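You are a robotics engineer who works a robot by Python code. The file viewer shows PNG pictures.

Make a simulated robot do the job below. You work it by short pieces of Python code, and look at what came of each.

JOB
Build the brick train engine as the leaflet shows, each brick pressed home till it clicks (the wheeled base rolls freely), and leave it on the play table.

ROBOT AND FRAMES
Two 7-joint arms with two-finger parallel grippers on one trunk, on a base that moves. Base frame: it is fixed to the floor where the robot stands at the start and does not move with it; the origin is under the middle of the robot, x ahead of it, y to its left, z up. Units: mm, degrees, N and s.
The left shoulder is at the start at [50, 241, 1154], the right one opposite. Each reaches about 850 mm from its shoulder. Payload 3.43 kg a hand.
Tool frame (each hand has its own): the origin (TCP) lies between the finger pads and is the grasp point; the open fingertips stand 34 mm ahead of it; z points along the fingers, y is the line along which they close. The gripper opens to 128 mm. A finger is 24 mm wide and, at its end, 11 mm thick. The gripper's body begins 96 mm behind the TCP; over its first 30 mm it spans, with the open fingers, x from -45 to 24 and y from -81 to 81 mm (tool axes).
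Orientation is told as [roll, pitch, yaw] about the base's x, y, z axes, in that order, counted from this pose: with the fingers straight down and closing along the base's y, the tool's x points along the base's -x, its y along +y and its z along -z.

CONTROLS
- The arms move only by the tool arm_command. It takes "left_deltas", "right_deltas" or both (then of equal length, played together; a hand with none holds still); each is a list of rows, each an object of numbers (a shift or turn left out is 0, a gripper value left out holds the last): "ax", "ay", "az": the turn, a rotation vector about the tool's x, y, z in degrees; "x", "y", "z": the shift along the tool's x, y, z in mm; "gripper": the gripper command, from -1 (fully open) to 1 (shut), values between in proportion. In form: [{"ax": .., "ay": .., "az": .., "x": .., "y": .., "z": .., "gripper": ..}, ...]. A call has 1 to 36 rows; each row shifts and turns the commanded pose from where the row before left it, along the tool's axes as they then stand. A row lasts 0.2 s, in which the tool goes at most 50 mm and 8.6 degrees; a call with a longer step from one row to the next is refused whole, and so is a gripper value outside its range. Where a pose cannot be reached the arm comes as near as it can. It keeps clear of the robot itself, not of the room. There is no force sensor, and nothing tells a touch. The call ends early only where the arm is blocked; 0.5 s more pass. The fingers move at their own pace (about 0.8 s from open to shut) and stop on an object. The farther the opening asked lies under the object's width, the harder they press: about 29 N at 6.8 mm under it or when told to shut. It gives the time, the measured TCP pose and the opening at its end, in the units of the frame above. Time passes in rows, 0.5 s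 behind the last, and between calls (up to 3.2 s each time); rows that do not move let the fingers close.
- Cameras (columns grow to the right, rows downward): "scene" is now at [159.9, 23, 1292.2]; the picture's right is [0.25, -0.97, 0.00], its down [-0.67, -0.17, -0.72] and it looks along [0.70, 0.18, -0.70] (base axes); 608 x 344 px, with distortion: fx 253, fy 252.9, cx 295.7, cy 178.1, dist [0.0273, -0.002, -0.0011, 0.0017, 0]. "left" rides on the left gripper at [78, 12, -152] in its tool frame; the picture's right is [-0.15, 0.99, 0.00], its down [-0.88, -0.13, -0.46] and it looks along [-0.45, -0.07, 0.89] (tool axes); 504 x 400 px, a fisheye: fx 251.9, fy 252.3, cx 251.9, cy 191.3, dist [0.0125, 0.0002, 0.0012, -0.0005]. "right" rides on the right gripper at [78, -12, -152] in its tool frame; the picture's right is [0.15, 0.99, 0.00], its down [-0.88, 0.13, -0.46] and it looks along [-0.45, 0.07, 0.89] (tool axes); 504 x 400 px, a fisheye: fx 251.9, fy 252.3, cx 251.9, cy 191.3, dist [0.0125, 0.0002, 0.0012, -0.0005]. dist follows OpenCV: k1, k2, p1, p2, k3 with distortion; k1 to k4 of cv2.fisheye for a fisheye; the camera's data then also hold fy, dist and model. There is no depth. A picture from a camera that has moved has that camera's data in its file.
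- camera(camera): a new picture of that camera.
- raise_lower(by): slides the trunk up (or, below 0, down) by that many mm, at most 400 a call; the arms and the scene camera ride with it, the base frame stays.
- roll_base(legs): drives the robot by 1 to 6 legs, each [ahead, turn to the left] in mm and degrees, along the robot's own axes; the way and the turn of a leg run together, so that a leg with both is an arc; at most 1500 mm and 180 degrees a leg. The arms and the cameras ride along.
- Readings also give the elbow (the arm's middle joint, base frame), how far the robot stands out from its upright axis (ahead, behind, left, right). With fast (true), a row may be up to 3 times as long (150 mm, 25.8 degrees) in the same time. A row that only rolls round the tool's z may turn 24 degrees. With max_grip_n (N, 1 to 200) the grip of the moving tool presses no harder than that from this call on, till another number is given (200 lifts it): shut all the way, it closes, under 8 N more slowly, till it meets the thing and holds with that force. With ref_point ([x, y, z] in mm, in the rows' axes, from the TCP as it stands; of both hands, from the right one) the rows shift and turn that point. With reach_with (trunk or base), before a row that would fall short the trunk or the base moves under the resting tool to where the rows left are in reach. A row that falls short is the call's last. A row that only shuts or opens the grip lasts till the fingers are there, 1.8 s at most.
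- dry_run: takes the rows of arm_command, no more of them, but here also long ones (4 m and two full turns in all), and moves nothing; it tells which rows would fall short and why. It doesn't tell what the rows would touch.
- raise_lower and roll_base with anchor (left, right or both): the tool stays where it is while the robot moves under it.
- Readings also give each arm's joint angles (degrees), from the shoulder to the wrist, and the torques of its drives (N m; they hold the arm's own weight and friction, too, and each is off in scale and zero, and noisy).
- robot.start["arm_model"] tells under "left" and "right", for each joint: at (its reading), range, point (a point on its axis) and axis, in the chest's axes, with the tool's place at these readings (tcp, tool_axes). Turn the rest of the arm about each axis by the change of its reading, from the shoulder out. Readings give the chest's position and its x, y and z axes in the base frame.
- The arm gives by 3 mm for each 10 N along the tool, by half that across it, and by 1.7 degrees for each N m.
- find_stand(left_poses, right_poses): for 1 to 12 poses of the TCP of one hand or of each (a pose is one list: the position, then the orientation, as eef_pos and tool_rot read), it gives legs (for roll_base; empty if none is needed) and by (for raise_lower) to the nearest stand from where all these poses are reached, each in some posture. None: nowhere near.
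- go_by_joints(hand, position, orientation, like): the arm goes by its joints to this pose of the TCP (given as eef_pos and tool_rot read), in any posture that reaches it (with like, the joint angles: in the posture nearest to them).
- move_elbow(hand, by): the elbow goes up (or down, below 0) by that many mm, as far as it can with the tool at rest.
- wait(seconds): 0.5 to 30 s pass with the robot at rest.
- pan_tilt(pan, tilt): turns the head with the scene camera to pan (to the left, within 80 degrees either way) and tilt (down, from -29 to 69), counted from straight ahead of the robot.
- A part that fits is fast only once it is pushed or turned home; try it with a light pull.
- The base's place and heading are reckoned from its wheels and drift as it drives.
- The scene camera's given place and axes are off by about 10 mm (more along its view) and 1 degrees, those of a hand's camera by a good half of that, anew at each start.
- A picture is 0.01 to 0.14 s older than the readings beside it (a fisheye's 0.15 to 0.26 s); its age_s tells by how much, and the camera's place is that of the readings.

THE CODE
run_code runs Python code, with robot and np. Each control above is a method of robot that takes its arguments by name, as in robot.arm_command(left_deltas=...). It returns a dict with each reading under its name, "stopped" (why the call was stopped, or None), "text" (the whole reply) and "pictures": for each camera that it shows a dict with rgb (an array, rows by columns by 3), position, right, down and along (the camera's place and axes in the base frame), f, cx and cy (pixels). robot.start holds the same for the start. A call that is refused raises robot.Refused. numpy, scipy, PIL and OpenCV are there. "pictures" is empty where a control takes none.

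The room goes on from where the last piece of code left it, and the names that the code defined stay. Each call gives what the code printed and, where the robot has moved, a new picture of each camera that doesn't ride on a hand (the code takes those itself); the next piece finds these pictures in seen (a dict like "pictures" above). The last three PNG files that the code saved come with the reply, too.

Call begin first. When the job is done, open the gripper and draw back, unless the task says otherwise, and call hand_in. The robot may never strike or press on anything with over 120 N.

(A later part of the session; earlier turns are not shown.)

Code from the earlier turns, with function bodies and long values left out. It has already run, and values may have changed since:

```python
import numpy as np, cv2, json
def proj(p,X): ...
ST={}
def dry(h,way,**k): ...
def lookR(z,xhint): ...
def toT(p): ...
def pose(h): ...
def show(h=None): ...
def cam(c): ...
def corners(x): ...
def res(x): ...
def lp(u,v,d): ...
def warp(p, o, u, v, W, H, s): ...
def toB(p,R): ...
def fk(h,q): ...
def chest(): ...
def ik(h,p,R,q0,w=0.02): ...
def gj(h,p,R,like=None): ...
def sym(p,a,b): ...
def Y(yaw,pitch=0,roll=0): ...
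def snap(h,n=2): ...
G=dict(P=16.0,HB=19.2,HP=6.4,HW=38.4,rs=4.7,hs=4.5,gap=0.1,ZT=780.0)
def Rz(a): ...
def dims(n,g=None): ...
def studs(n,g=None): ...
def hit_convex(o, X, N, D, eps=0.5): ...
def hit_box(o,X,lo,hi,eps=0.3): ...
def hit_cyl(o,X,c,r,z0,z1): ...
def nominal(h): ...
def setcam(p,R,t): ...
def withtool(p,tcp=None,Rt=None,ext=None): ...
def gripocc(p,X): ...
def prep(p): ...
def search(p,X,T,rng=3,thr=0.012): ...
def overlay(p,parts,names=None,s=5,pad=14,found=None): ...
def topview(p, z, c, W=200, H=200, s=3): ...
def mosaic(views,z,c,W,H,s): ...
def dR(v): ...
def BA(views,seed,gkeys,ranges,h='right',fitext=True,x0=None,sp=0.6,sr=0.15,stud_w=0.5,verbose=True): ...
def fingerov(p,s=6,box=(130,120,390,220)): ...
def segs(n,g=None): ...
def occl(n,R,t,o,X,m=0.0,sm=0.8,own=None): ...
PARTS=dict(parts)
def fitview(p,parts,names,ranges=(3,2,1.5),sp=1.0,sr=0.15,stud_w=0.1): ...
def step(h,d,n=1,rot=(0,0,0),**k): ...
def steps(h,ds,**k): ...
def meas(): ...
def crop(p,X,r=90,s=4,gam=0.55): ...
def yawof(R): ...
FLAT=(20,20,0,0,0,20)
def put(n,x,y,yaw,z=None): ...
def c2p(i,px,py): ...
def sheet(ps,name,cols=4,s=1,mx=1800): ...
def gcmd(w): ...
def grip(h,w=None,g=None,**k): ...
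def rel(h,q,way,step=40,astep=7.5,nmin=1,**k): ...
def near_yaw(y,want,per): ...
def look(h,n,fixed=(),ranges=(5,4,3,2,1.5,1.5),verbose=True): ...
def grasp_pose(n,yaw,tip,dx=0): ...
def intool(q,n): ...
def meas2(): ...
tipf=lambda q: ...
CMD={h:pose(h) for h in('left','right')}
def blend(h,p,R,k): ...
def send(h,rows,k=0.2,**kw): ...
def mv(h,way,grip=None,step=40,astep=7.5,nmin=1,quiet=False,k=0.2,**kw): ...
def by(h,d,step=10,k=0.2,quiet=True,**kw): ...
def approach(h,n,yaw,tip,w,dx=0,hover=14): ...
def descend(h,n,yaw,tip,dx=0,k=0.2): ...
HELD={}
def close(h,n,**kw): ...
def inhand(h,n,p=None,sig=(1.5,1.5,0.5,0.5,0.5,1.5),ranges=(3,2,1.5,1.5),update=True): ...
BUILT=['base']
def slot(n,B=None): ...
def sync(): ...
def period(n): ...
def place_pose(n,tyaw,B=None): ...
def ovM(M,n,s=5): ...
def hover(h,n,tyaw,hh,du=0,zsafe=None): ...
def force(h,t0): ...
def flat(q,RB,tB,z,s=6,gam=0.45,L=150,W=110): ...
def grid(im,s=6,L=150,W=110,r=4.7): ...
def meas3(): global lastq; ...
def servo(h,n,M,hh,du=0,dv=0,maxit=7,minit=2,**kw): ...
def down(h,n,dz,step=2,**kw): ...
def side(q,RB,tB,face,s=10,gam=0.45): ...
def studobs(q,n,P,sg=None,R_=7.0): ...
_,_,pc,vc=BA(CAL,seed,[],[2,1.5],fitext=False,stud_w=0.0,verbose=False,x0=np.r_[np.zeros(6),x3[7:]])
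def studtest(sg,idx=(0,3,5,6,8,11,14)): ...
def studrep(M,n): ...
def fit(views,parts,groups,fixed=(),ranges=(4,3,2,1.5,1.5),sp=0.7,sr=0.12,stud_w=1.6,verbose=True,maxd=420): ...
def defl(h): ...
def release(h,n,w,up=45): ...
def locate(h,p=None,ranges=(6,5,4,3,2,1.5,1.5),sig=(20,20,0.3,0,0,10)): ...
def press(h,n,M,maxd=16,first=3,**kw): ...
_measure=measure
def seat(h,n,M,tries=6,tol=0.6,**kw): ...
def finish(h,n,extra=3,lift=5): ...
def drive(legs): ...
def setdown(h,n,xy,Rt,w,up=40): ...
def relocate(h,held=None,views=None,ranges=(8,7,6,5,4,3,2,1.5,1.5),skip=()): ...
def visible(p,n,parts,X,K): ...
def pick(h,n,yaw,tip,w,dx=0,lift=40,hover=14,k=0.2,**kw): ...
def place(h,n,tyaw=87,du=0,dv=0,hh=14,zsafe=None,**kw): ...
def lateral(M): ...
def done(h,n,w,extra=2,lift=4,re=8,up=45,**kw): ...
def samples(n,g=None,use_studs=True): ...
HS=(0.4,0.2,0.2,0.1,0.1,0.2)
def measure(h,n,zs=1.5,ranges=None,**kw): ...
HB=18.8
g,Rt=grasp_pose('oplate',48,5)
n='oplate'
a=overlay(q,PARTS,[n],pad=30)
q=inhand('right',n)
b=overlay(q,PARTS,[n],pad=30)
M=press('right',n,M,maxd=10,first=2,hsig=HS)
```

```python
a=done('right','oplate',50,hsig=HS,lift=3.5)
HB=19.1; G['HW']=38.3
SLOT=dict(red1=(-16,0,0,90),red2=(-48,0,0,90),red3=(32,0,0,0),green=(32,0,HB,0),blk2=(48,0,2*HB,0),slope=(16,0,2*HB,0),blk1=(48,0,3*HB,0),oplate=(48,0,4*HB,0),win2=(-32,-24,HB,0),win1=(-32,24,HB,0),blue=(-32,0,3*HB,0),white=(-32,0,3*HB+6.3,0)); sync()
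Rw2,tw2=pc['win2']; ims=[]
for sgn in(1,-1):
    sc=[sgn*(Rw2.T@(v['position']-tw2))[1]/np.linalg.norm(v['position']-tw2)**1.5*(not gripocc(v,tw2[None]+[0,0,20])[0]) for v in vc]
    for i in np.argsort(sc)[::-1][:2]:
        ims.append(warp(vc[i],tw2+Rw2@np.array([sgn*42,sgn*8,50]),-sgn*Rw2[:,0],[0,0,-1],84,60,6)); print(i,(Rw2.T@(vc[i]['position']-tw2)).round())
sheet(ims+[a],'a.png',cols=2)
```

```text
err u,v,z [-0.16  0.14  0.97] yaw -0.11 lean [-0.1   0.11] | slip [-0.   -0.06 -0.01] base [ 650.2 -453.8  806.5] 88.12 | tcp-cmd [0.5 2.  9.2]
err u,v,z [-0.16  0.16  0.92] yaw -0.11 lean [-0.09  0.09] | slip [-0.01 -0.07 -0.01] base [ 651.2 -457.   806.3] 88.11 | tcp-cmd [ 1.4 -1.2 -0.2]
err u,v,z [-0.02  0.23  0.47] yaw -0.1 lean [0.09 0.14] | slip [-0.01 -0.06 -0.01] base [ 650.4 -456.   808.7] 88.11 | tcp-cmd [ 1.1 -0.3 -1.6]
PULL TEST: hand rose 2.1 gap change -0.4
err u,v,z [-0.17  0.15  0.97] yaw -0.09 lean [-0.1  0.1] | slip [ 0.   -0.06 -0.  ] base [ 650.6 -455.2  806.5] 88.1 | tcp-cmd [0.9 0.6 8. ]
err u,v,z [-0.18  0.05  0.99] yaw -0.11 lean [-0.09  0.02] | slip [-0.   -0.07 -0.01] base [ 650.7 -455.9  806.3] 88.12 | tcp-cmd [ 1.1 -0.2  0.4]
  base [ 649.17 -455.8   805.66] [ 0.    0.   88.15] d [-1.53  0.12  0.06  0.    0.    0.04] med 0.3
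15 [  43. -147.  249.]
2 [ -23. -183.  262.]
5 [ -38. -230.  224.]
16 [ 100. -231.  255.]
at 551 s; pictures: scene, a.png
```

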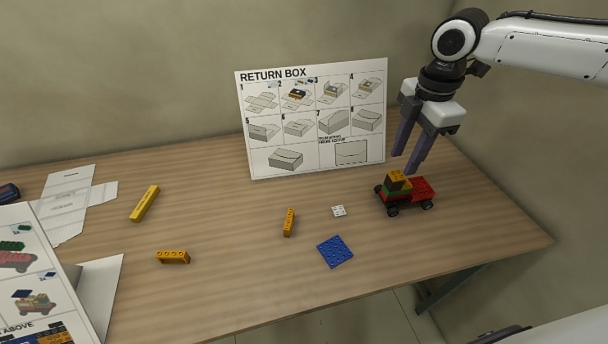

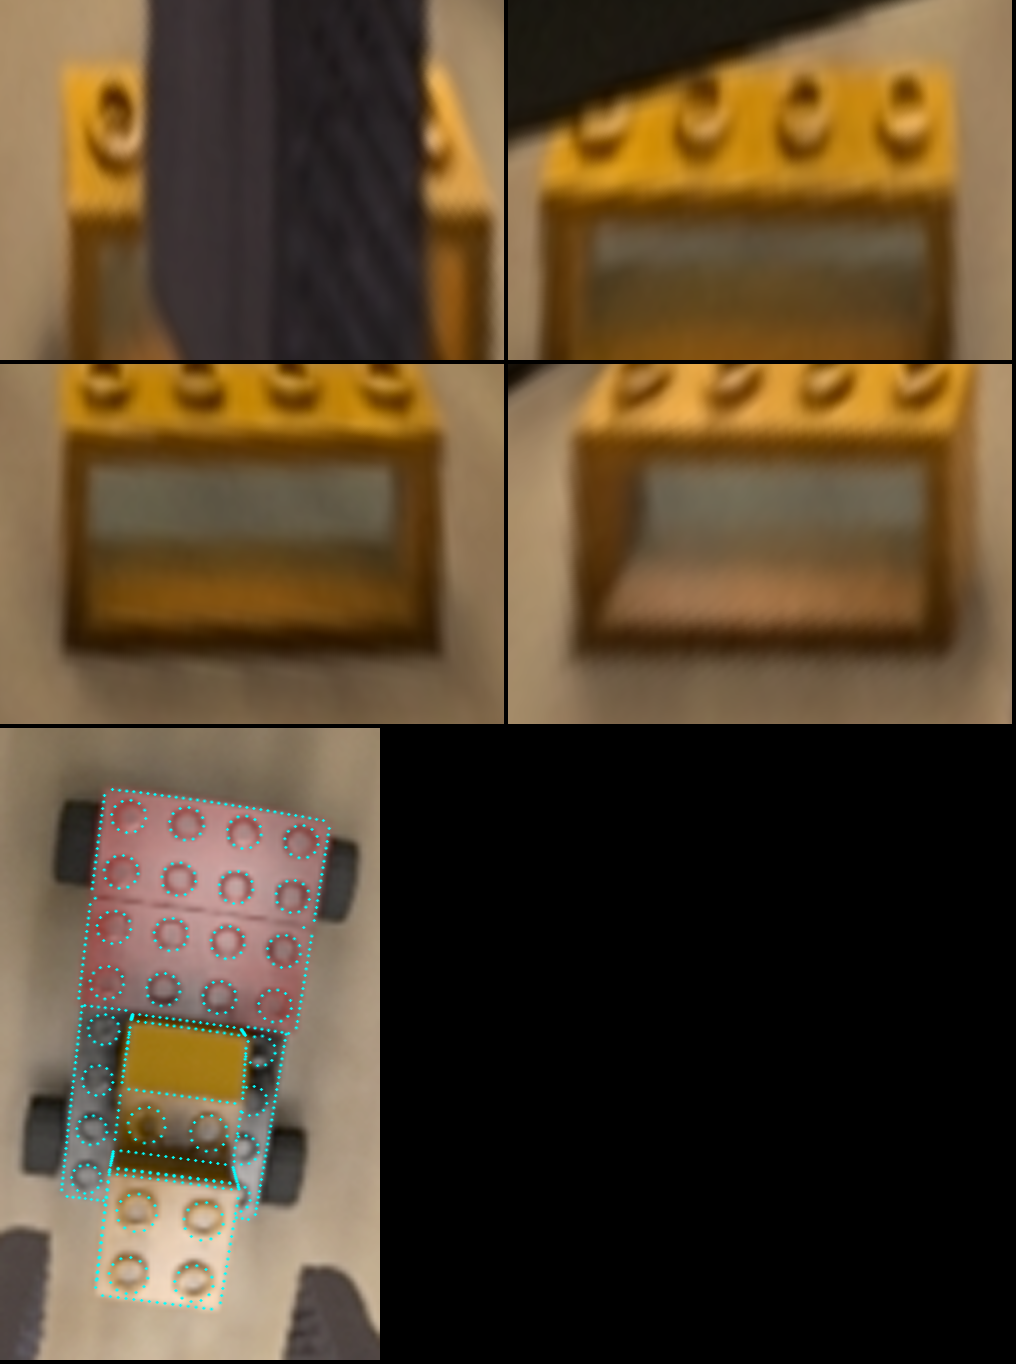

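```python
mv('right',([640,-110,930],Y(-70))); q=look('right','win2')
Rw2,tw2=PARTS['win2']; print((Rw2.T@(q['position']-tw2)).round())
a=warp(q,tw2+Rw2@np.array([42,8,50]),-Rw2[:,0],[0,0,-1],84,60,6)
Rw1,tw1=PARTS['win1']; sg=np.sign((Rw1.T@(q['position']-tw1))[1])
mv('right',([640,-40,930],Y(-50))); q=snap('right'); q=withtool(q); print((Rw2.T@(q['position']-tw2)).round())
b=warp(q,tw2+Rw2@np.array([42,8,50]),-Rw2[:,0],[0,0,-1],84,60,6)
sheet([a,b,q['rgb']],'a.png')
```

```text
right [ 639.5 -108.8  929.2] [ -0.2   0.  -70.1] w 49.7 el [ 523. -385. 1203.] q [88, 26, -96, 91, 88, -83, 141] chest 1218
  win2 [ 645.73 -134.94  779.29] [  0.     0.   -26.03] d [-0.09 -1.51  0.    0.    0.   -0.69] med 0.21
[-81.  65. 310.]
right [641.2 -38.6 929.3] [ -0.2   0.1 -49.8] w 49.7 el [ 536. -321. 1197.] q [87, 14, -95, 82, 88, -84, 123] chest 1218
[-121.  104.  310.]
at 558 s; pictures: scene, a.png
```

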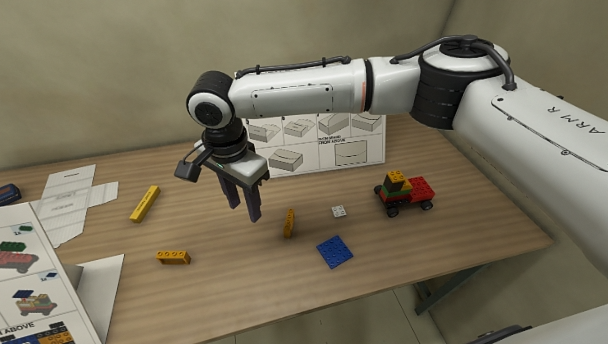

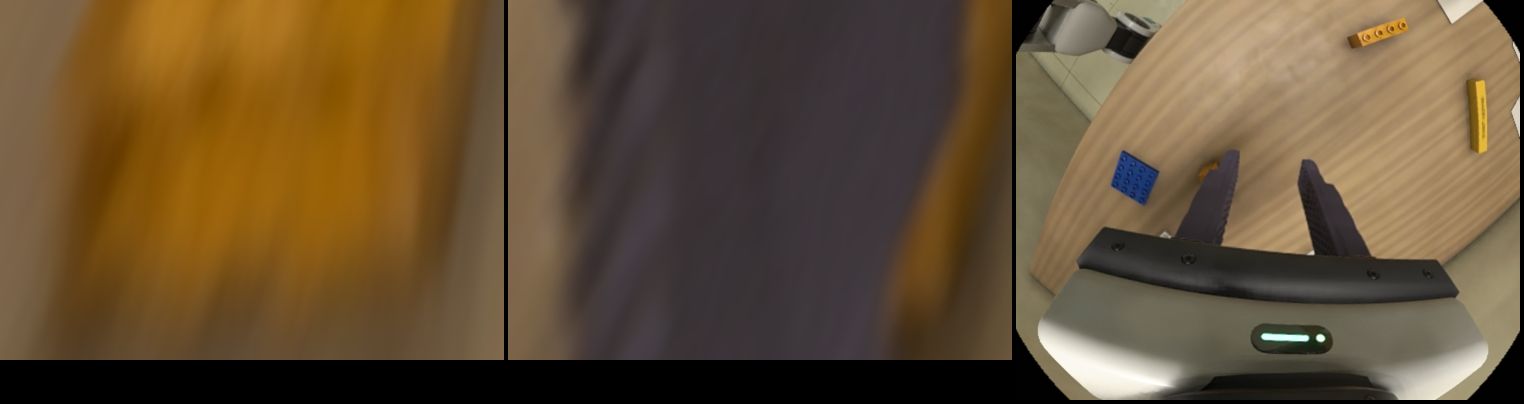

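```python
mv('right',([690,10,880],Y(-26)),grip=gcmd(40)); q=withtool(snap('right')); print((Rw2.T@(q['position']-tw2)).round())
b=warp(q,tw2+Rw2@np.array([42,8,50]),-Rw2[:,0],[0,0,-1],84,60,6)
c=warp(vc[15],pc['win2'][1]+pc['win2'][0]@np.array([-42,-8,50]),Rw2[:,0],[0,0,-1],84,60,6)
P,vs=fit([q],PARTS,[(['win1'],FLAT)]); PARTS.update(P)
sheet([b,ims[2],q['rgb']],'a.png')
```

```text
right [689.3   9.  880.1] [ -0.1   0.1 -26.1] w 39.9 el [ 532. -241. 1168.] q [81, -1, -96, 54, 86, -80, 87] chest 1218
[-101.  136.  261.]
  win1 [625.18 144.13 779.29] [ 0.    0.   74.84] d [0.35 1.26 0.   0.   0.   0.37] med 0.24
at 560 s; pictures: scene, a.png
```

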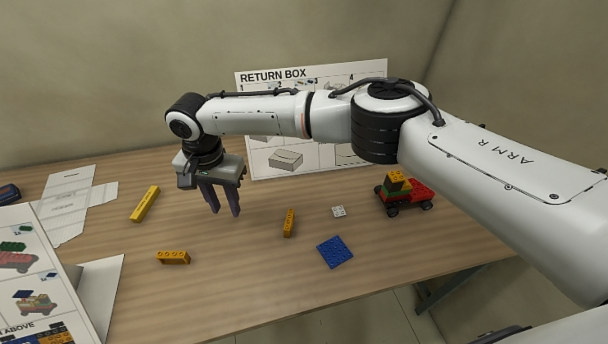

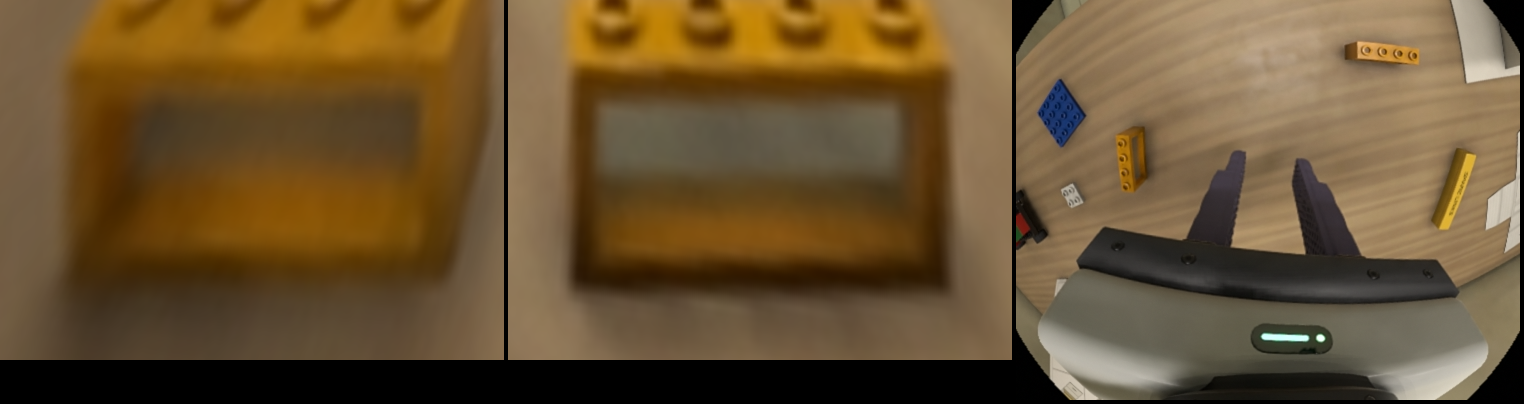

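```python
n='win2'
b=pick('right',n,-26,12,42); sheet(b,'a.png')
```

```text
right [ 646.4 -137.6  868.5] [  0.2   0.1 -25.8] w 41.6 el [ 514. -401. 1178.] q [82, 29, -99, 90, 83, -76, 93] chest 1221
  win2 [ 645.09 -134.65  779.29] [  0.    0.  -24.7] d [-0.64  0.29  0.    0.    0.    1.32] med 0.32
  win2 [ 646.18 -134.7   779.29] [  0.     0.   -24.99] d [ 1.1  -0.05  0.    0.    0.   -0.29] med 0.36
in tool [-0.17  1.83 45.86] tool [ 645.3 -136.4  825.1] [  0.17   0.1  -24.7 ] brick yaw -24.99 cmd [ 645.1 -135.   825.3]
  win2 [ 645.08 -136.4   779.29] [  0.     0.   -24.84] d [-1.1  -1.7   0.    0.    0.    0.15] med 0.35
width 14.6 held [ 0.22 -0.08 46.05] [-0.17 -0.09 -0.14]
in hand [ 0.29  0.2  45.92] [ 0.34 -0.01 -0.14] w 14.6
at 567 s; pictures: scene, a.png
```

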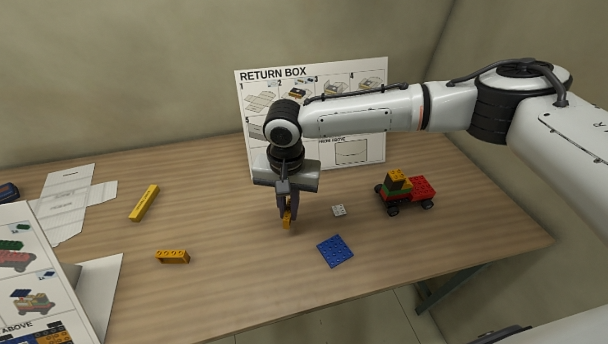

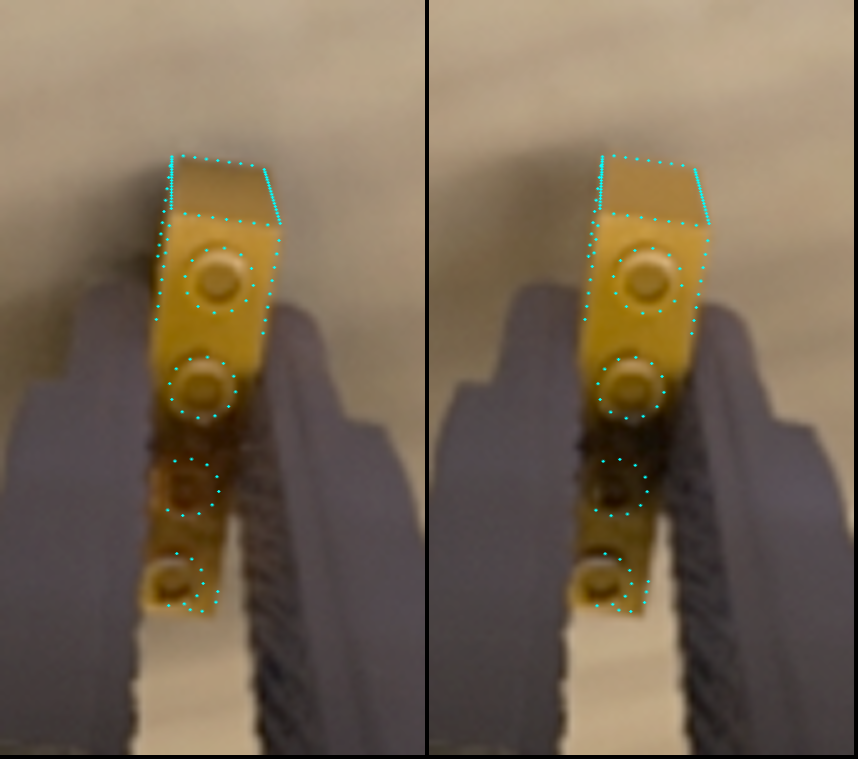

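```python
BIAS=np.array([0,0,-0.4]); HW_=(0.4,0.3,0.2,0.3,0.3,0.3)
M,ok=place('right',n,du=-4,dv=-2,zsafe=968,hsig=HW_); sheet([ovM(M,n)],'a.png')
```

```text
right [ 674.2 -492.1  891.7] [-0.6  0.4 88.1] w 14.6 el [ 386. -560. 1192.] q [82, 68, -95, 80, 89, -77, -70] chest 1216
err u,v,z [-2.6  -0.86 13.11] yaw -0.29 lean [0.46 0.25] | slip [-0.04  0.01 -0.04] base [ 650.5 -457.3  807.5] 88.27 | tcp-cmd [0.1 0.2 0.8]
{'red1': 0.06, 'red2': 0.37, 'red3': 0.89, 'green': 1.06, 'slope': 0.19, 'win2': 0.43}
err u,v,z [-4.2  -2.93  9.11] yaw 0.57 lean [0.39 0.31] | slip [-0.02  0.04 -0.03] base [ 649.8 -456.2  805.7] 87.86 | tcp-cmd [-0.1  0.8  1.6]
err u,v,z [0.33 0.54 4.06] yaw 0.18 lean [0.47 0.25] | slip [-0.04  0.17 -0.04] base [ 650.4 -457.   807.2] 87.49 | tcp-cmd [0.  0.3 1.6]
err u,v,z [ 0.64 -0.21  3.38] yaw 0.34 lean [0.45 0.3 ] | slip [-0.07 -0.05 -0.04] base [ 650.1 -456.7  808.1] 87.45 | tcp-cmd [-0.4  1.3  0.9]
err u,v,z [-0.84 -0.12  3.68] yaw -0.25 lean [0.46 0.35] | slip [-0.04 -0.01 -0.04] base [ 650.3 -456.7  807.9] 88.0 | tcp-cmd [0.6 0.6 0. ]
err u,v,z [ 0.37 -0.18  4.76] yaw -0.09 lean [0.46 0.3 ] | slip [-0.05 -0.07 -0.04] base [ 649.1 -457.4  807. ] 87.88 | tcp-cmd [-1.2  0.3 -0.5]
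err u,v,z [ 3.48 -0.26  1.53] yaw -0.17 lean [0.49 0.3 ] | slip [-0.07 -0.11 -0.04] base [ 650.4 -459.2  807.5] 87.97 | tcp-cmd [0.3 1.6 0.5]
err u,v,z [ 3.54 -0.12  1.51] yaw -0.1 lean [0.41 0.35] | slip [-0.04  0.08 -0.04] base [ 650.4 -458.9  807.5] 87.82 | tcp-cmd [0.3 1.8 1.5]
err u,v,z [ 3.54 -0.07  1.26] yaw -0.23 lean [0.21 0.46] | slip [-0.05  0.1  -0.04] base [ 650.4 -459.   807.7] 87.93 | tcp-cmd [0.2 1.6 2.4]
  contact: lateral [ 3.54 -0.07] defl 2.4
err u,v,z [-3.22  0.04  1.97] yaw -0.33 lean [0.27 0.37] | slip [ 0.    0.08 -0.03] base [ 650.8 -457.1  808.2] 88.14 | tcp-cmd [ 0.6 -0.2 -0.7]
err u,v,z [-3.35 -0.22  2.36] yaw -0.42 lean [0.28 0.33] | slip [-0.01 -0.   -0.04] base [ 650.6 -456.9  807.8] 88.26 | tcp-cmd [ 0.6 -0.1  0.3]
err u,v,z [-3.22 -0.21  1.15] yaw -0.29 lean [0.17 0.32] | slip [-0.   -0.05 -0.03] base [ 651.3 -456.2  808.5] 88.16 | tcp-cmd [1.3 0.6 0.9]
err u,v,z [-3.25 -0.21  1.06] yaw -0.37 lean [0.17 0.33] | slip [ 0.   -0.03 -0.03] base [ 651.3 -456.   808.6] 88.21 | tcp-cmd [1.3 0.9 1.9]
  contact: lateral [-3.25 -0.21] defl 1.9
err u,v,z [-1.23  0.31  3.1 ] yaw 0.85 lean [0.36 0.22] | slip [-0.04 -0.13 -0.04] base [ 650.8 -457.4  807.9] 87.55 | tcp-cmd [ 0.  -1.3 -0.7]
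err u,v,z [-0.82  0.3   1.7 ] yaw 0.73 lean [0.35 0.27] | slip [-0.02 -0.   -0.04] base [ 649.6 -456.5  808.7] 87.61 | tcp-cmd [-1.   0.1  0.8]
err u,v,z [-0.98  0.48  0.4 ] yaw 0.68 lean [0.35 0.3 ] | slip [-0.    0.15 -0.03] base [ 651.2 -456.4  808.2] 87.59 | tcp-cmd [ 0.5  0.1 -0. ]
err u,v,z [-0.97  0.47  0.21] yaw 0.52 lean [0.26 0.39] | slip [-0.01  0.12 -0.04] base [ 651.2 -456.1  808.3] 87.77 | tcp-cmd [0.6 0.4 0.9]
err u,v,z [-0.8   0.72 -0.14] yaw 0.53 lean [0.06 0.4 ] | slip [-0.02  0.26 -0.03] base [ 650.5 -455.8  808.4] 87.67 | tcp-cmd [-0.3  0.6  1.7]
  contact: lateral [-0.8   0.72] defl 1.7
err u,v,z [-0.44 -1.07  3.92] yaw -0.37 lean [0.35 0.25] | slip [-0.06  0.   -0.04] base [ 649.9 -456.2  807.4] 88.22 | tcp-cmd [0.4 0.3 1. ]
err u,v,z [-0.35 -0.89  1.31] yaw -0.41 lean [0.35 0.27] | slip [-0.03  0.04 -0.04] base [ 650.9 -456.1  807.5] 88.23 | tcp-cmd [1.2 0.5 0.4]
err u,v,z [-0.26 -0.91  0.79] yaw -0.37 lean [0.25 0.27] | slip [-0.02  0.03 -0.04] base [ 650.4 -457.4  807.5] 88.2 | tcp-cmd [ 0.7 -0.7  0.9]
err u,v,z [-0.41 -1.2   1.67] yaw -0.2 lean [0.05 0.29] | slip [-0.02  0.02 -0.04] base [ 649.6 -456.7  807.6] 88.04 | tcp-cmd [ 0.1 -0.4  2.9]
  contact: lateral [-0.4 -1.2] defl 2.9
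err u,v,z [0.75 0.51 3.59] yaw 0.08 lean [0.14 0.35] | slip [-0.01  0.12 -0.03] base [ 651.4 -457.4  808.2] 87.69 | tcp-cmd [ 1.1 -0.4  0.5]
err u,v,z [ 0.3  -0.18  2.66] yaw -0.11 lean [0.15 0.31] | slip [-0.06 -0.01 -0.04] base [ 650.5 -456.6  807.7] 87.98 | tcp-cmd [0.9 0.1 1.2]
err u,v,z [ 0.12 -0.04  1.34] yaw -0.37 lean [0.13 0.33] | slip [-0.06 -0.03 -0.04] base [ 651.2 -457.3  808. ] 88.24 | tcp-cmd [ 1.5 -0.7  1.1]
err u,v,z [ 0.56 -0.02  0.35] yaw -0.12 lean [0.14 0.31] | slip [-0.06 -0.04 -0.04] base [ 649.8 -455.9  806.6] 88.1 | tcp-cmd [ 0.1  1.1 -0.2]
err u,v,z [ 0.55 -0.05  0.25] yaw 0.03 lean [0.23 0.51] | slip [-0.05 -0.05 -0.04] base [ 649.6 -455.6  807.4] 87.86 | tcp-cmd [-0.4  1.3  1.5]
err u,v,z [ 0.47 -0.05  0.02] yaw -0.1 lean [0.24 0.32] | slip [-0.06 -0.04 -0.04] base [ 649.5 -455.3  807.5] 88.08 | tcp-cmd [-0.2  1.7  2.3]
  contact: lateral [ 0.47 -0.05] defl 2.3
seated True
at 599 s; pictures: scene, a.png
```

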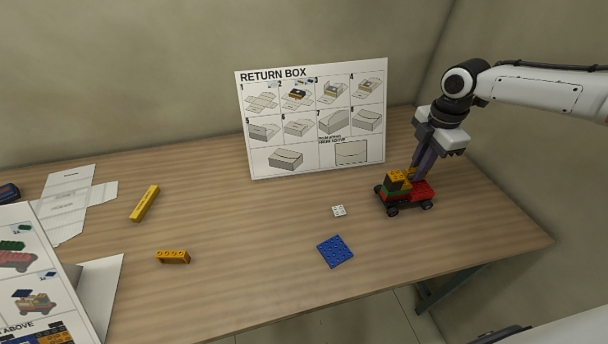

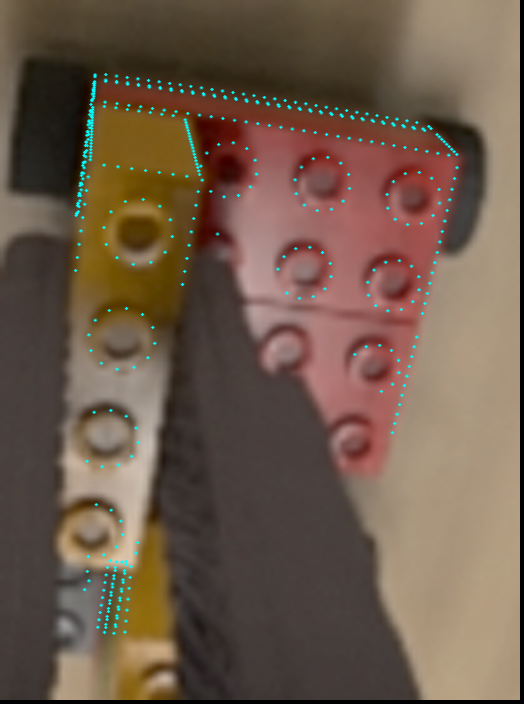

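```python
def zrep(h,n):
    return round(pose(h)[0][2]-HELD[n][1][2]-slot(n)[1][2],1)
t0=np.array(ST['right_joint torques']); print(zrep('right',n))
for i in range(4):
    M=down('right',n,2,hsig=HW_,zs=0.5); print('    z by reading',zrep('right',n),force('right',t0).round(1))
sheet([ovM(M,n),crop(M['q'],M['P'][n][1],70,5,0.8)],'a.png')
```

```text
1.9
err u,v,z [ 0.19 -0.33  1.28] yaw -0.05 lean [0.22 0.4 ] | slip [-0.05 -0.   -0.04] base [ 649.2 -455.5  806. ] 88.03 | tcp-cmd [-0.3  1.1  4.1]
    z by reading 1.7 [-0.  -0.2 -1.4]
err u,v,z [ 0.32 -0.13 -1.2 ] yaw -0.09 lean [0.23 0.31] | slip [-0.04 -0.03 -0.04] base [ 650.9 -456.2  806. ] 88.07 | tcp-cmd [1.3 0.7 3.6]
    z by reading -0.8 [ 0.3  0.3 -2.9]
err u,v,z [ 0.18 -0.16 -1.3 ] yaw -0.1 lean [0.13 0.45] | slip [-0.03  0.06 -0.04] base [ 650.  -456.6  806.2] 88.01 | tcp-cmd [ 0.4 -0.   5.7]
    z by reading -0.7 [-0.7 -0.1 -2.5]
err u,v,z [ 0.27 -0.3  -1.27] yaw 0.07 lean [0.14 0.56] | slip [-0.08  0.05 -0.04] base [ 650.  -456.5  806.1] 87.76 | tcp-cmd [0.3 0.  7.6]
    z by reading -0.8 [-0.  -0.4 -6.4]
at 603 s; pictures: scene, a.png
```

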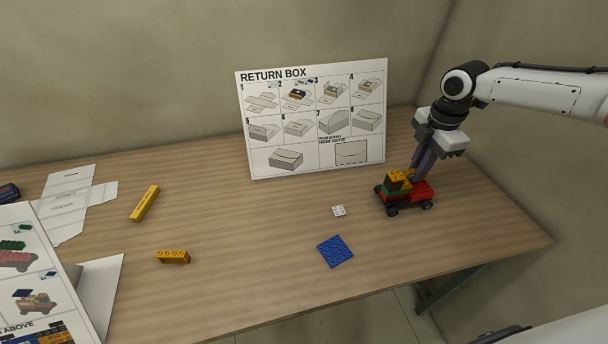

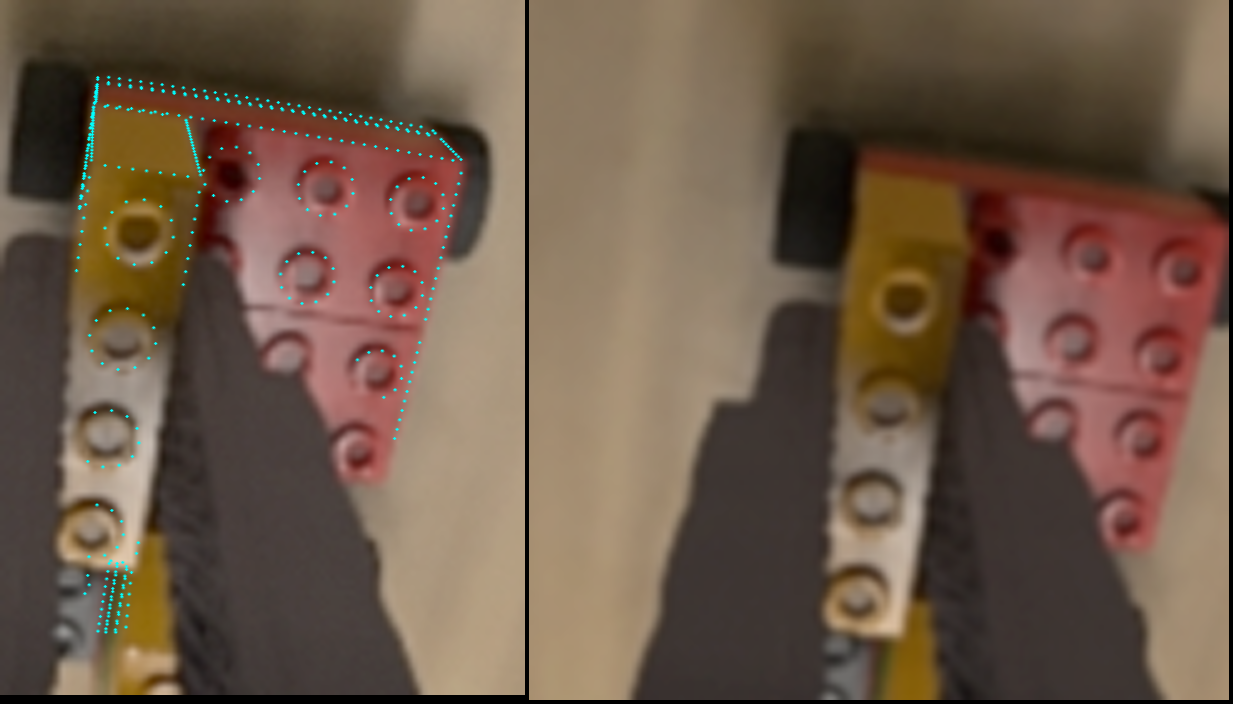

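```python
a=done('right',n,28,hsig=HW_,lift=3,re=7,up=85); print(fit.med); sheet([a],'a.png')
```

```text
err u,v,z [ 0.61 -0.06 -2.92] yaw 0.0 lean [0.15 0.53] | slip [-0.11 -0.06 -0.04] base [ 650.4 -456.6  807.7] 87.87 | tcp-cmd [0.4 0.3 9.6]
err u,v,z [ 0.73  0.12 -3.2 ] yaw 0.14 lean [0.15 0.37] | slip [-0.1   0.02 -0.04] base [ 649.6 -456.6  808.1] 87.7 | tcp-cmd [-0.4  0.3  0.1]
err u,v,z [ 0.96  0.53 -3.52] yaw 0.08 lean [-1.45  1.09] | slip [-0.08  0.18 -0.04] base [ 651.  -458.5  809.7] 87.7 | tcp-cmd [ 1.1 -0.5 -1. ]
PULL TEST: hand rose 1.9 gap change -0.3
err u,v,z [ 4.6   0.33 -3.1 ] yaw 0.01 lean [0.3  0.44] | slip [-0.07  0.25 -0.04] base [ 650.4 -459.4  806.8] 87.74 | tcp-cmd [0.5 1.5 5.9]
err u,v,z [ 4.59 -0.05 -2.97] yaw 0.14 lean [0.28 0.4 ] | slip [-0.08 -0.11 -0.04] base [ 650.3 -459.2  806.7] 87.77 | tcp-cmd [0.4 1.7 0.5]
  base [ 649.98 -455.69  805.65] [ 0.    0.   88.17] d [-0.33  3.51  0.05  0.    0.    0.4 ] med 0.29
{'base': 0.29, 'red1': 0.25, 'red2': 0.31, 'red3': 0.56, 'green': 0.63, 'blk2': 0.87, 'slope': 0.34, 'blk1': 0.51, 'oplate': 0.16, 'win2': 0.24}
at 614 s; pictures: scene, a.png
```

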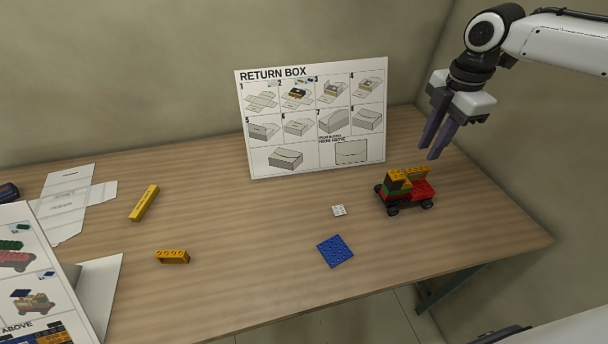

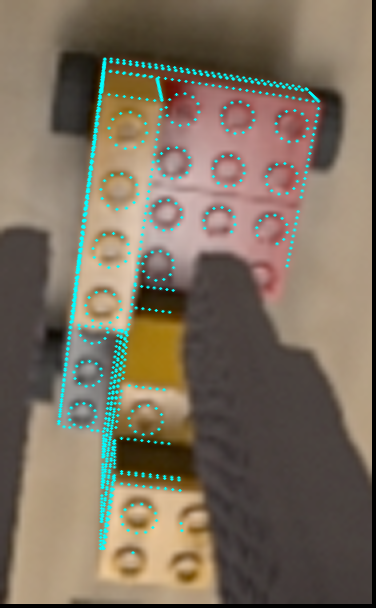

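```python
mv('right',([620,-350,975],Y(75)))
drive([[0,12]])
mv('right',([630,-330,960],Y(75)),grip=gcmd(100))
q=relocate('right',skip=('win1',)); sheet([overlay(q,PARTS,s=3)],'a.png')
def studscore(q,P,names):
    return sum(o[2]*np.exp(-(o[1]**2).sum()/1.0) for m in names for o in studobs(q,m,P))
def measure(h,n,zs=0.6,ranges=None,p=None,verbose=True,starts=(0,-2.5,2.5),**kw):
    p=p or snap(h); B=PARTS['base']; best=None
    for du in starts:
        PARTS['base']=(B[0],B[1]+B[0][:,0]*du); M=_measure(h,n,zs=zs,ranges=(3,2.5,2,1.5,1.5),p=p,verbose=False,**kw); sc=studscore(M['q'],M['P'],BUILT)
        if best is None or sc>best[0]+0.05: best=(sc,M,dict(fit.med))
    sc,M,fit.med=best; PARTS['base']=M['P']['base']; sync(); M['n']=n
    if verbose: print('err u,v,z',M['e'].round(2),'yaw',round(M['ey'],2),'score',round(sc,1),'| slip',(M['tl']-HELD[n][1]).round(2),'base',M['P']['base'][1].round(1),round(yawof(M['P']['base'][0]),2),'| defl',(p['tcp']-CMD[h][0]).round(1))
    M['e']=M['e']-BIAS; M['ew']=M['ew']-M['P']['base'][0]@BIAS; return M
```

```text
right [ 620.  -347.   977.2] [ 0.   0.2 75.1] w 28.5 el [ 400. -553. 1218.] q [90, 65, -92, 107, 90, -89, -28] chest 1220
None [ 156.   -58.  1218.9] 17.4 [505.0, 280.0, 612.0, 578.0]
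left [ 311.7  371.6 1127.9] [-0.1 -0.1 16.9] w 127.8 el [  67.  492. 1235.] q [121, 87, -88, 129, 113, -114, 46] chest 1219
right [ 671.4 -243.9  977.6] [ 0.2  0.  87.1] w 28.5 el [ 497. -489. 1219.] q [90, 65, -92, 106, 90, -89, -28] chest 1219
right [ 627.9 -331.2  958.5] [-0.1 -0.2 75.2] w 99.3 el [ 421. -551. 1216.] q [87, 83, -92, 116, 88, -86, -25] chest 1219
  blue [ 551.49 -223.22  779.29] [ 0.    0.   14.49] d [-0.13 -0.92  0.    0.    0.   -0.32] med 0.51
{'blue': 0.51, 'green': 0.67, 'red1': 0.19, 'oplate': 0.35, 'win2': 0.2, 'blk1': 0.44, 'base': 0.24, 'blk2': 1.13, 'white': 0.38, 'slope': 0.5, 'red3': 0.47}
at 618 s; pictures: scene, a.png
```

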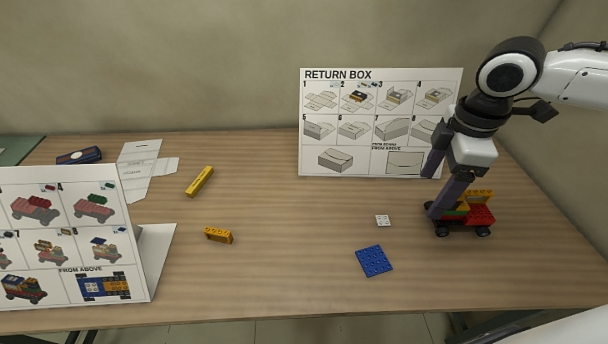

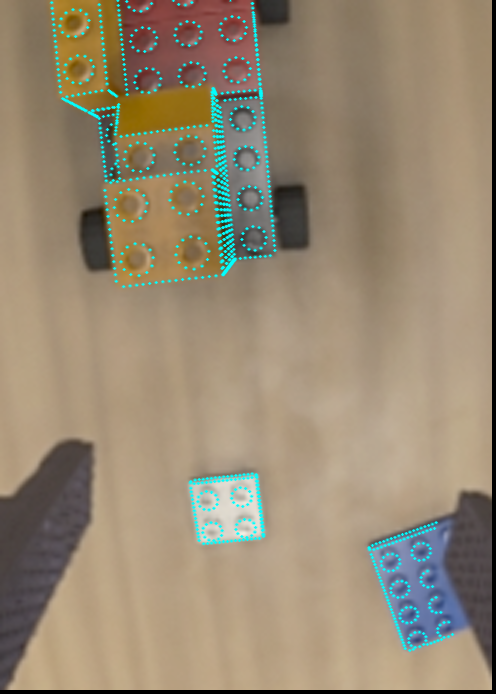

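```python
n='win1'
mv('right',([615,-60,930],Y(75)),grip=gcmd(44))
r=dry('right',[([625,144,900],Y(75)),([625,144,825],Y(75))])
if 'every row' in r['text']:
    b=pick('right',n,75,12,44,hover=18); sheet(b,'a.png')
```

```text
right [614.3 -60.2 928.6] [-0.1  0.2 75.2] w 43.9 el [ 574. -354. 1196.] q [86, 36, -95, 105, 85, -84, 11] chest 1219
8 every row is in reach
right [625.1 142.5 871.3] [ 0.1  0.  74.6] w 43.9 el [ 550. -144. 1157.] q [78, -4, -94, 56, 82, -81, 4] chest 1222
  win1 [623.99 141.36 779.29] [ 0.    0.   74.19] d [-3.13 -1.43  0.    0.    0.   -0.32] med 0.29
  win1 [625.72 142.73 779.29] [ 0.    0.   74.39] d [1.72 1.37 0.   0.   0.   0.2 ] med 0.33
in tool [-1.6  -1.61 44.65] tool [623.7 141.6 823.9] [-0.00e+00  1.00e-02  7.42e+01] brick yaw 74.39 cmd [623.9 141.5 825.2]
  win1 [624.24 143.49 779.29] [ 0.    0.   73.61] d [-1.48  0.77  0.    0.    0.   -0.78] med 0.33
width 14.5 held [-1.94  0.1  44.69] [-0.03 -0.   -0.59]
in hand [-2.010e+00  4.000e-02  4.475e+01] [-0.18 -0.08 -0.44] w 14.5
at 628 s; pictures: scene, a.png
```

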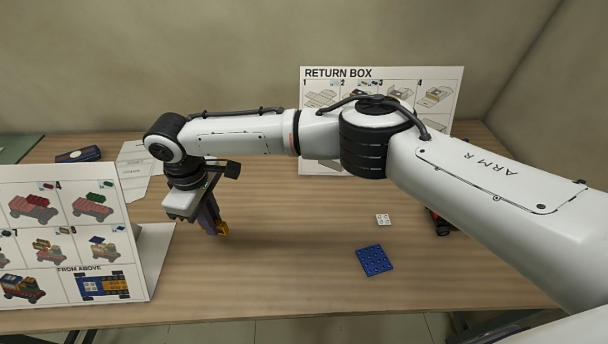

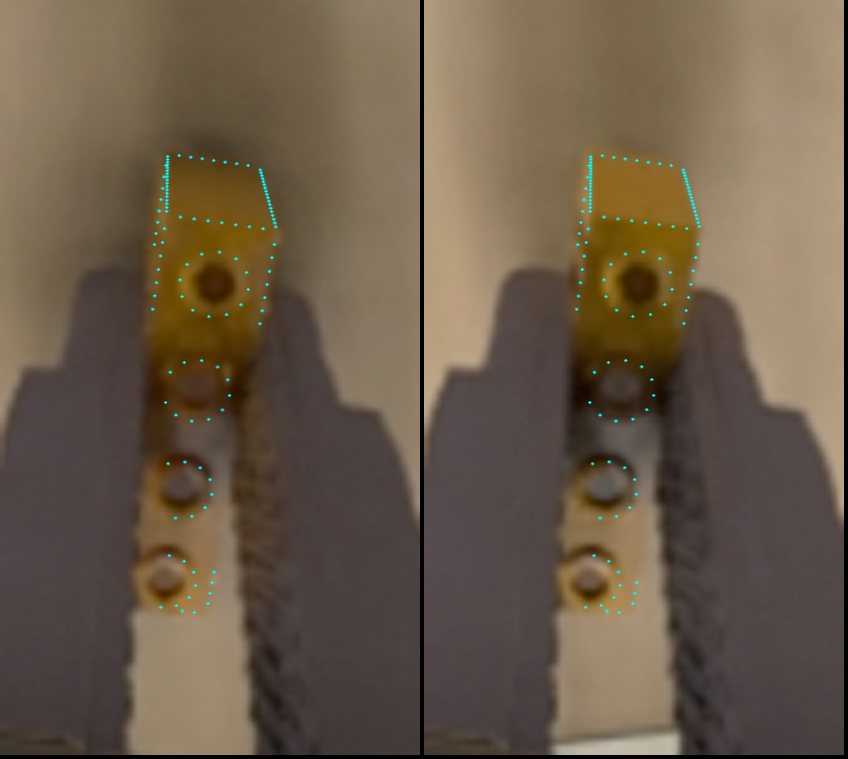

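```python
g,Rt=place_pose(n,87); g=g+PARTS['base'][0]@np.array([-4,2,0])
mv('right',[([620,120,930],None),([615,-100,968],Rt),([*g[:2],968],Rt),(g+[0,0,26],Rt)])
M=measure('right',n,hsig=HW_,starts=(0,-2.5,2.5,-5,5)); print(fit.med); sheet([ovM(M,n)],'a.png')
```

```text
right [ 617.7 -492.4  903.4] [ 0.1  0.2 88.1] w 14.5 el [ 341. -578. 1216.] q [75, 99, -90, 103, 89, -75, -67] chest 1209
err u,v,z [-3.92  6.28 27.18] yaw -0.33 score 4.0 | slip [ 0.02 -0.18 -0.01] base [ 649.4 -456.1  806. ] 88.02 | defl [-2.8  1.1  1.3]
{'base': 0.19, 'red2': 0.36, 'win2': 0.21, 'win1': 0.62}
at 633 s; pictures: scene, a.png
```

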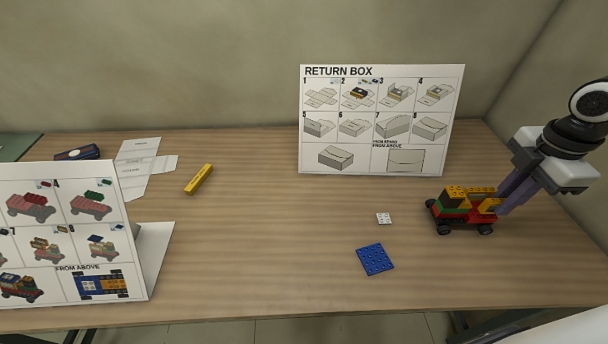

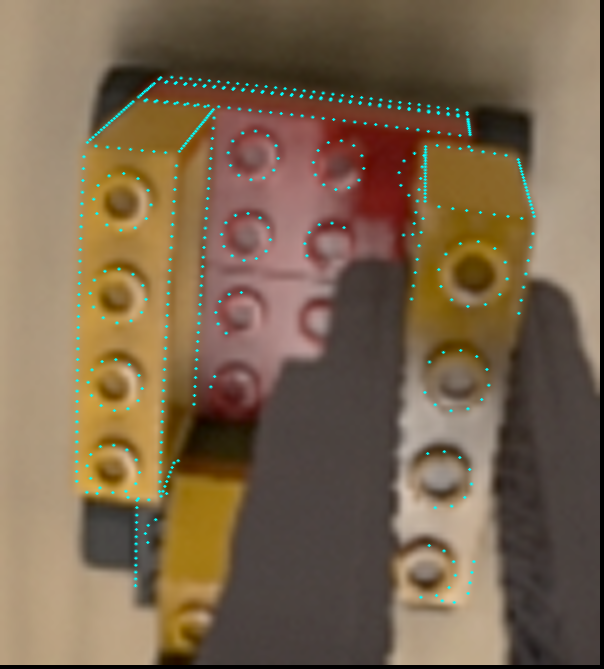

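```python
BIAS=np.array([0.1,0,-0.4])
M=servo('right',n,M,24,du=-3,dv=2,maxit=1,hsig=HW_)
M=servo('right',n,M,8,du=-3,dv=2,maxit=1,hsig=HW_)
M=servo('right',n,M,6.5,minit=1,hsig=HW_)
M,ok=seat('right',n,M,hsig=HW_,tries=3); print(ok,zrep('right',n)); sheet([ovM(M,n)],'a.png')
```

```text
err u,v,z [-3.48  0.75 22.9 ] yaw 0.14 score 4.2 | slip [ 0.09  0.07 -0.01] base [ 648.7 -456.4  806. ] 88.12 | defl [-1.9  0.4  0.6]
err u,v,z [-2.76  1.89  7.88] yaw 0.16 score 3.6 | slip [ 0.06  0.11 -0.02] base [ 648.8 -456.2  806.1] 88.02 | defl [-1.8  0.7  1. ]
err u,v,z [-0.47 -0.45  6.92] yaw -0.48 score 3.2 | slip [ 0.04  0.17 -0.02] base [ 649.2 -457.   806.1] 88.16 | defl [-0.9 -0.7  1.8]
err u,v,z [ 0.74 -0.57  5.17] yaw 0.22 score 4.2 | slip [ 0.09  0.13 -0.01] base [ 647.8 -456.9  806. ] 87.97 | defl [-1.5  0.3  0.5]
err u,v,z [-0.69 -0.24  6.12] yaw 0.15 score 4.0 | slip [ 0.06  0.16 -0.02] base [ 648.7 -457.9  806.3] 88.02 | defl [-0.8 -1.5  1.3]
err u,v,z [ 0.52 -0.29  5.94] yaw 0.1 score 3.9 | slip [ 0.07  0.12 -0.01] base [ 648.8 -456.8  806.3] 88.1 | defl [-0.3 -0.3  1.1]
err u,v,z [ 0.28 -0.75  2.2 ] yaw 0.22 score 3.9 | slip [ 0.07  0.18 -0.01] base [ 648.6 -456.2  806. ] 87.95 | defl [-0.2  0.   0.9]
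err u,v,z [ 0.18 -0.03  2.54] yaw 0.15 score 4.1 | slip [ 0.05  0.16 -0.01] base [ 650.4 -457.3  806.2] 88.02 | defl [ 0.9 -1.   2.4]
  contact: lateral [ 0.08 -0.03] defl 2.4
True 3.2
at 642 s; pictures: scene, a.png
```

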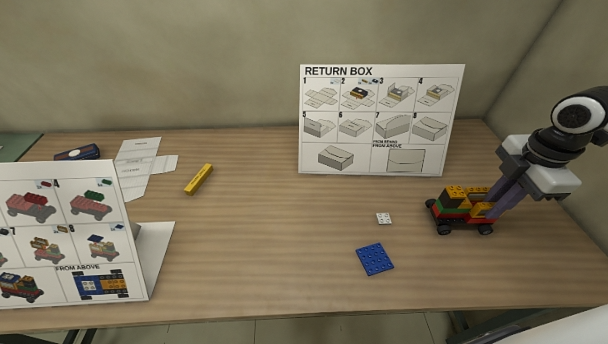

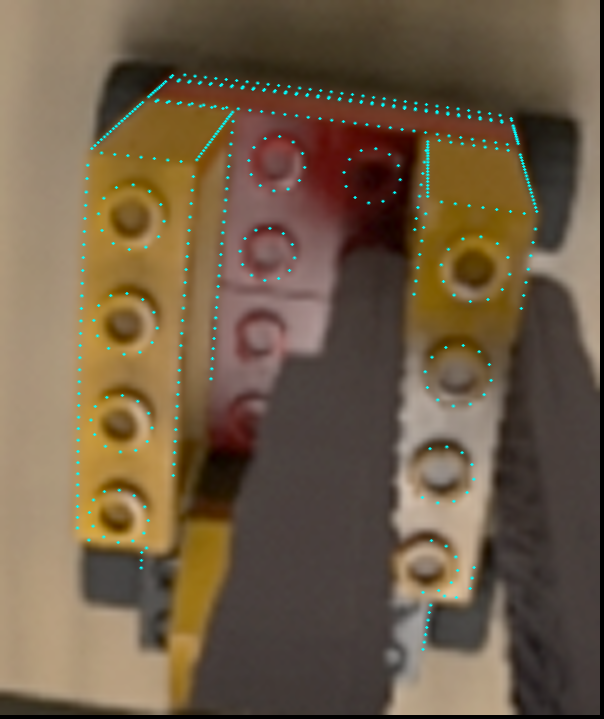

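```python
M=press('right',n,M,maxd=10,first=2,hsig=HW_); print(zrep('right',n)); sheet([ovM(M,n)],'a.png')
```

```text
err u,v,z [0.15 0.1  2.56] yaw 0.16 score 4.3 | slip [ 0.06  0.21 -0.01] base [ 650.5 -457.   806.1] 88.0 | defl [ 0.9 -0.8  4.4]
err u,v,z [0.13 0.07 2.55] yaw 0.17 score 4.3 | slip [ 0.08  0.18 -0.01] base [ 650.4 -456.9  806.1] 88.0 | defl [ 0.9 -0.7  6.4]
      F [ 0.2 -0.2 -6.3]
err u,v,z [0.14 0.   2.52] yaw 0.22 score 4.2 | slip [ 0.08  0.16 -0.01] base [ 649.9 -456.6  806.2] 87.87 | defl [ 0.3 -0.4  8.4]
      F [  1.5  -0.3 -11. ]
err u,v,z [ 0.18 -0.01  2.53] yaw 0.16 score 4.1 | slip [ 0.07  0.18 -0.01] base [ 649.7 -456.7  806.2] 88.02 | defl [ 0.2 -0.4 10.4]
      F [ -0.6   0.3 -14. ]
3.2
at 646 s; pictures: scene, a.png
```

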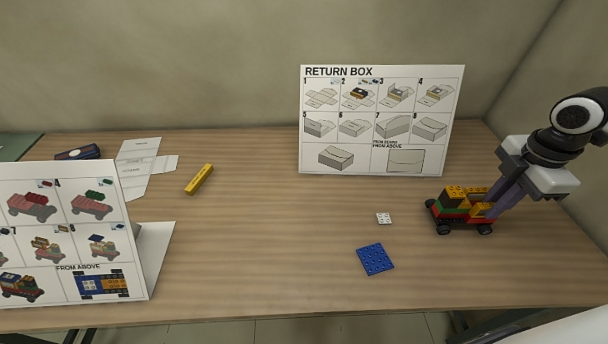

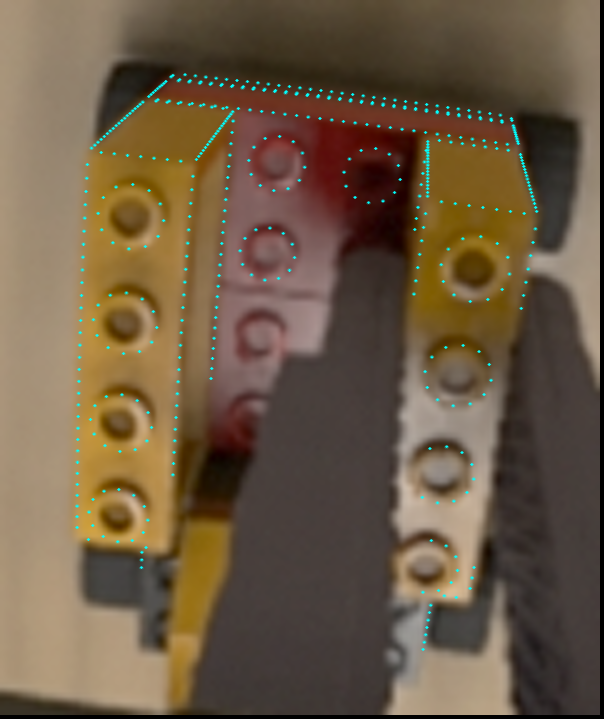

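```python
Mw=M
by('right',(0,0,defl('right')[2]+3),step=3,k=0)
M=measure('right',n,hsig=HW_)
for m in ['red2','win2','win1']:
    for o in studobs(Mw['q'],m,Mw['P']): print(m,o[0][:2],(Mw['P']['base'][0].T@Mw['P'][m][0]@np.r_[o[1],0])[:2].round(2),round(o[2],2))
def zoom(M,names,c,r=30,s=14):
    q=M['q']; u,v=np.round(proj(q,c)[0]).astype(int); im=q['rgb'][v-r:v+r,u-r:u+r]; im=cv2.resize((255*(im/255.)**0.7).astype(np.uint8),None,fx=s,fy=s,interpolation=cv2.INTER_CUBIC)
    for m in names:
        R,t=M['P'][m]; X,T,K=samples(m); Xw=X@R.T+t; vv=~occl(m,R,t,q['position'],Xw,own=K==1)
        for w in proj(q,Xw[vv]): cv2.circle(im,(int((w[0]-u+r+.5)*s),int((w[1]-v+r+.5)*s)),2,(0,255,255),-1)
    return im
R_,t_=Mw['P'][n]
sheet([zoom(Mw,[n],t_+R_@[-28,0,10]),zoom(Mw,[n],t_+R_@[24,0,38]),zoom(Mw,['win2'],Mw['P']['win2'][1]+R_@[-28,0,10]),zoom(Mw,['win2'],Mw['P']['win2'][1]+R_@[24,0,38])],'a.png',cols=2)
```

```text
err u,v,z [-0.49  0.42  5.72] yaw 0.17 score 4.0 | slip [ 0.08  0.11 -0.01] base [ 649.4 -457.4  806. ] 87.94 | defl [-0.5 -1.8  0. ]
red2 [-8. -8.] [0.16 0.39] 0.72
red2 [-8.  8.] [0.08 1.4 ] 0.5
red2 [8. 8.] [0.94 0.2 ] 0.61
win2 [-24.   0.] [ 0.04 -0.01] 0.79
win2 [-8.  0.] [ 0.02 -0.14] 0.83
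win2 [8. 0.] [ 0.03 -0.18] 0.83
win2 [24.  0.] [ 0.05 -0.11] 0.83
win1 [-24.   0.] [ 0.38 -0.1 ] 0.79
at 647 s; pictures: scene, a.png
```

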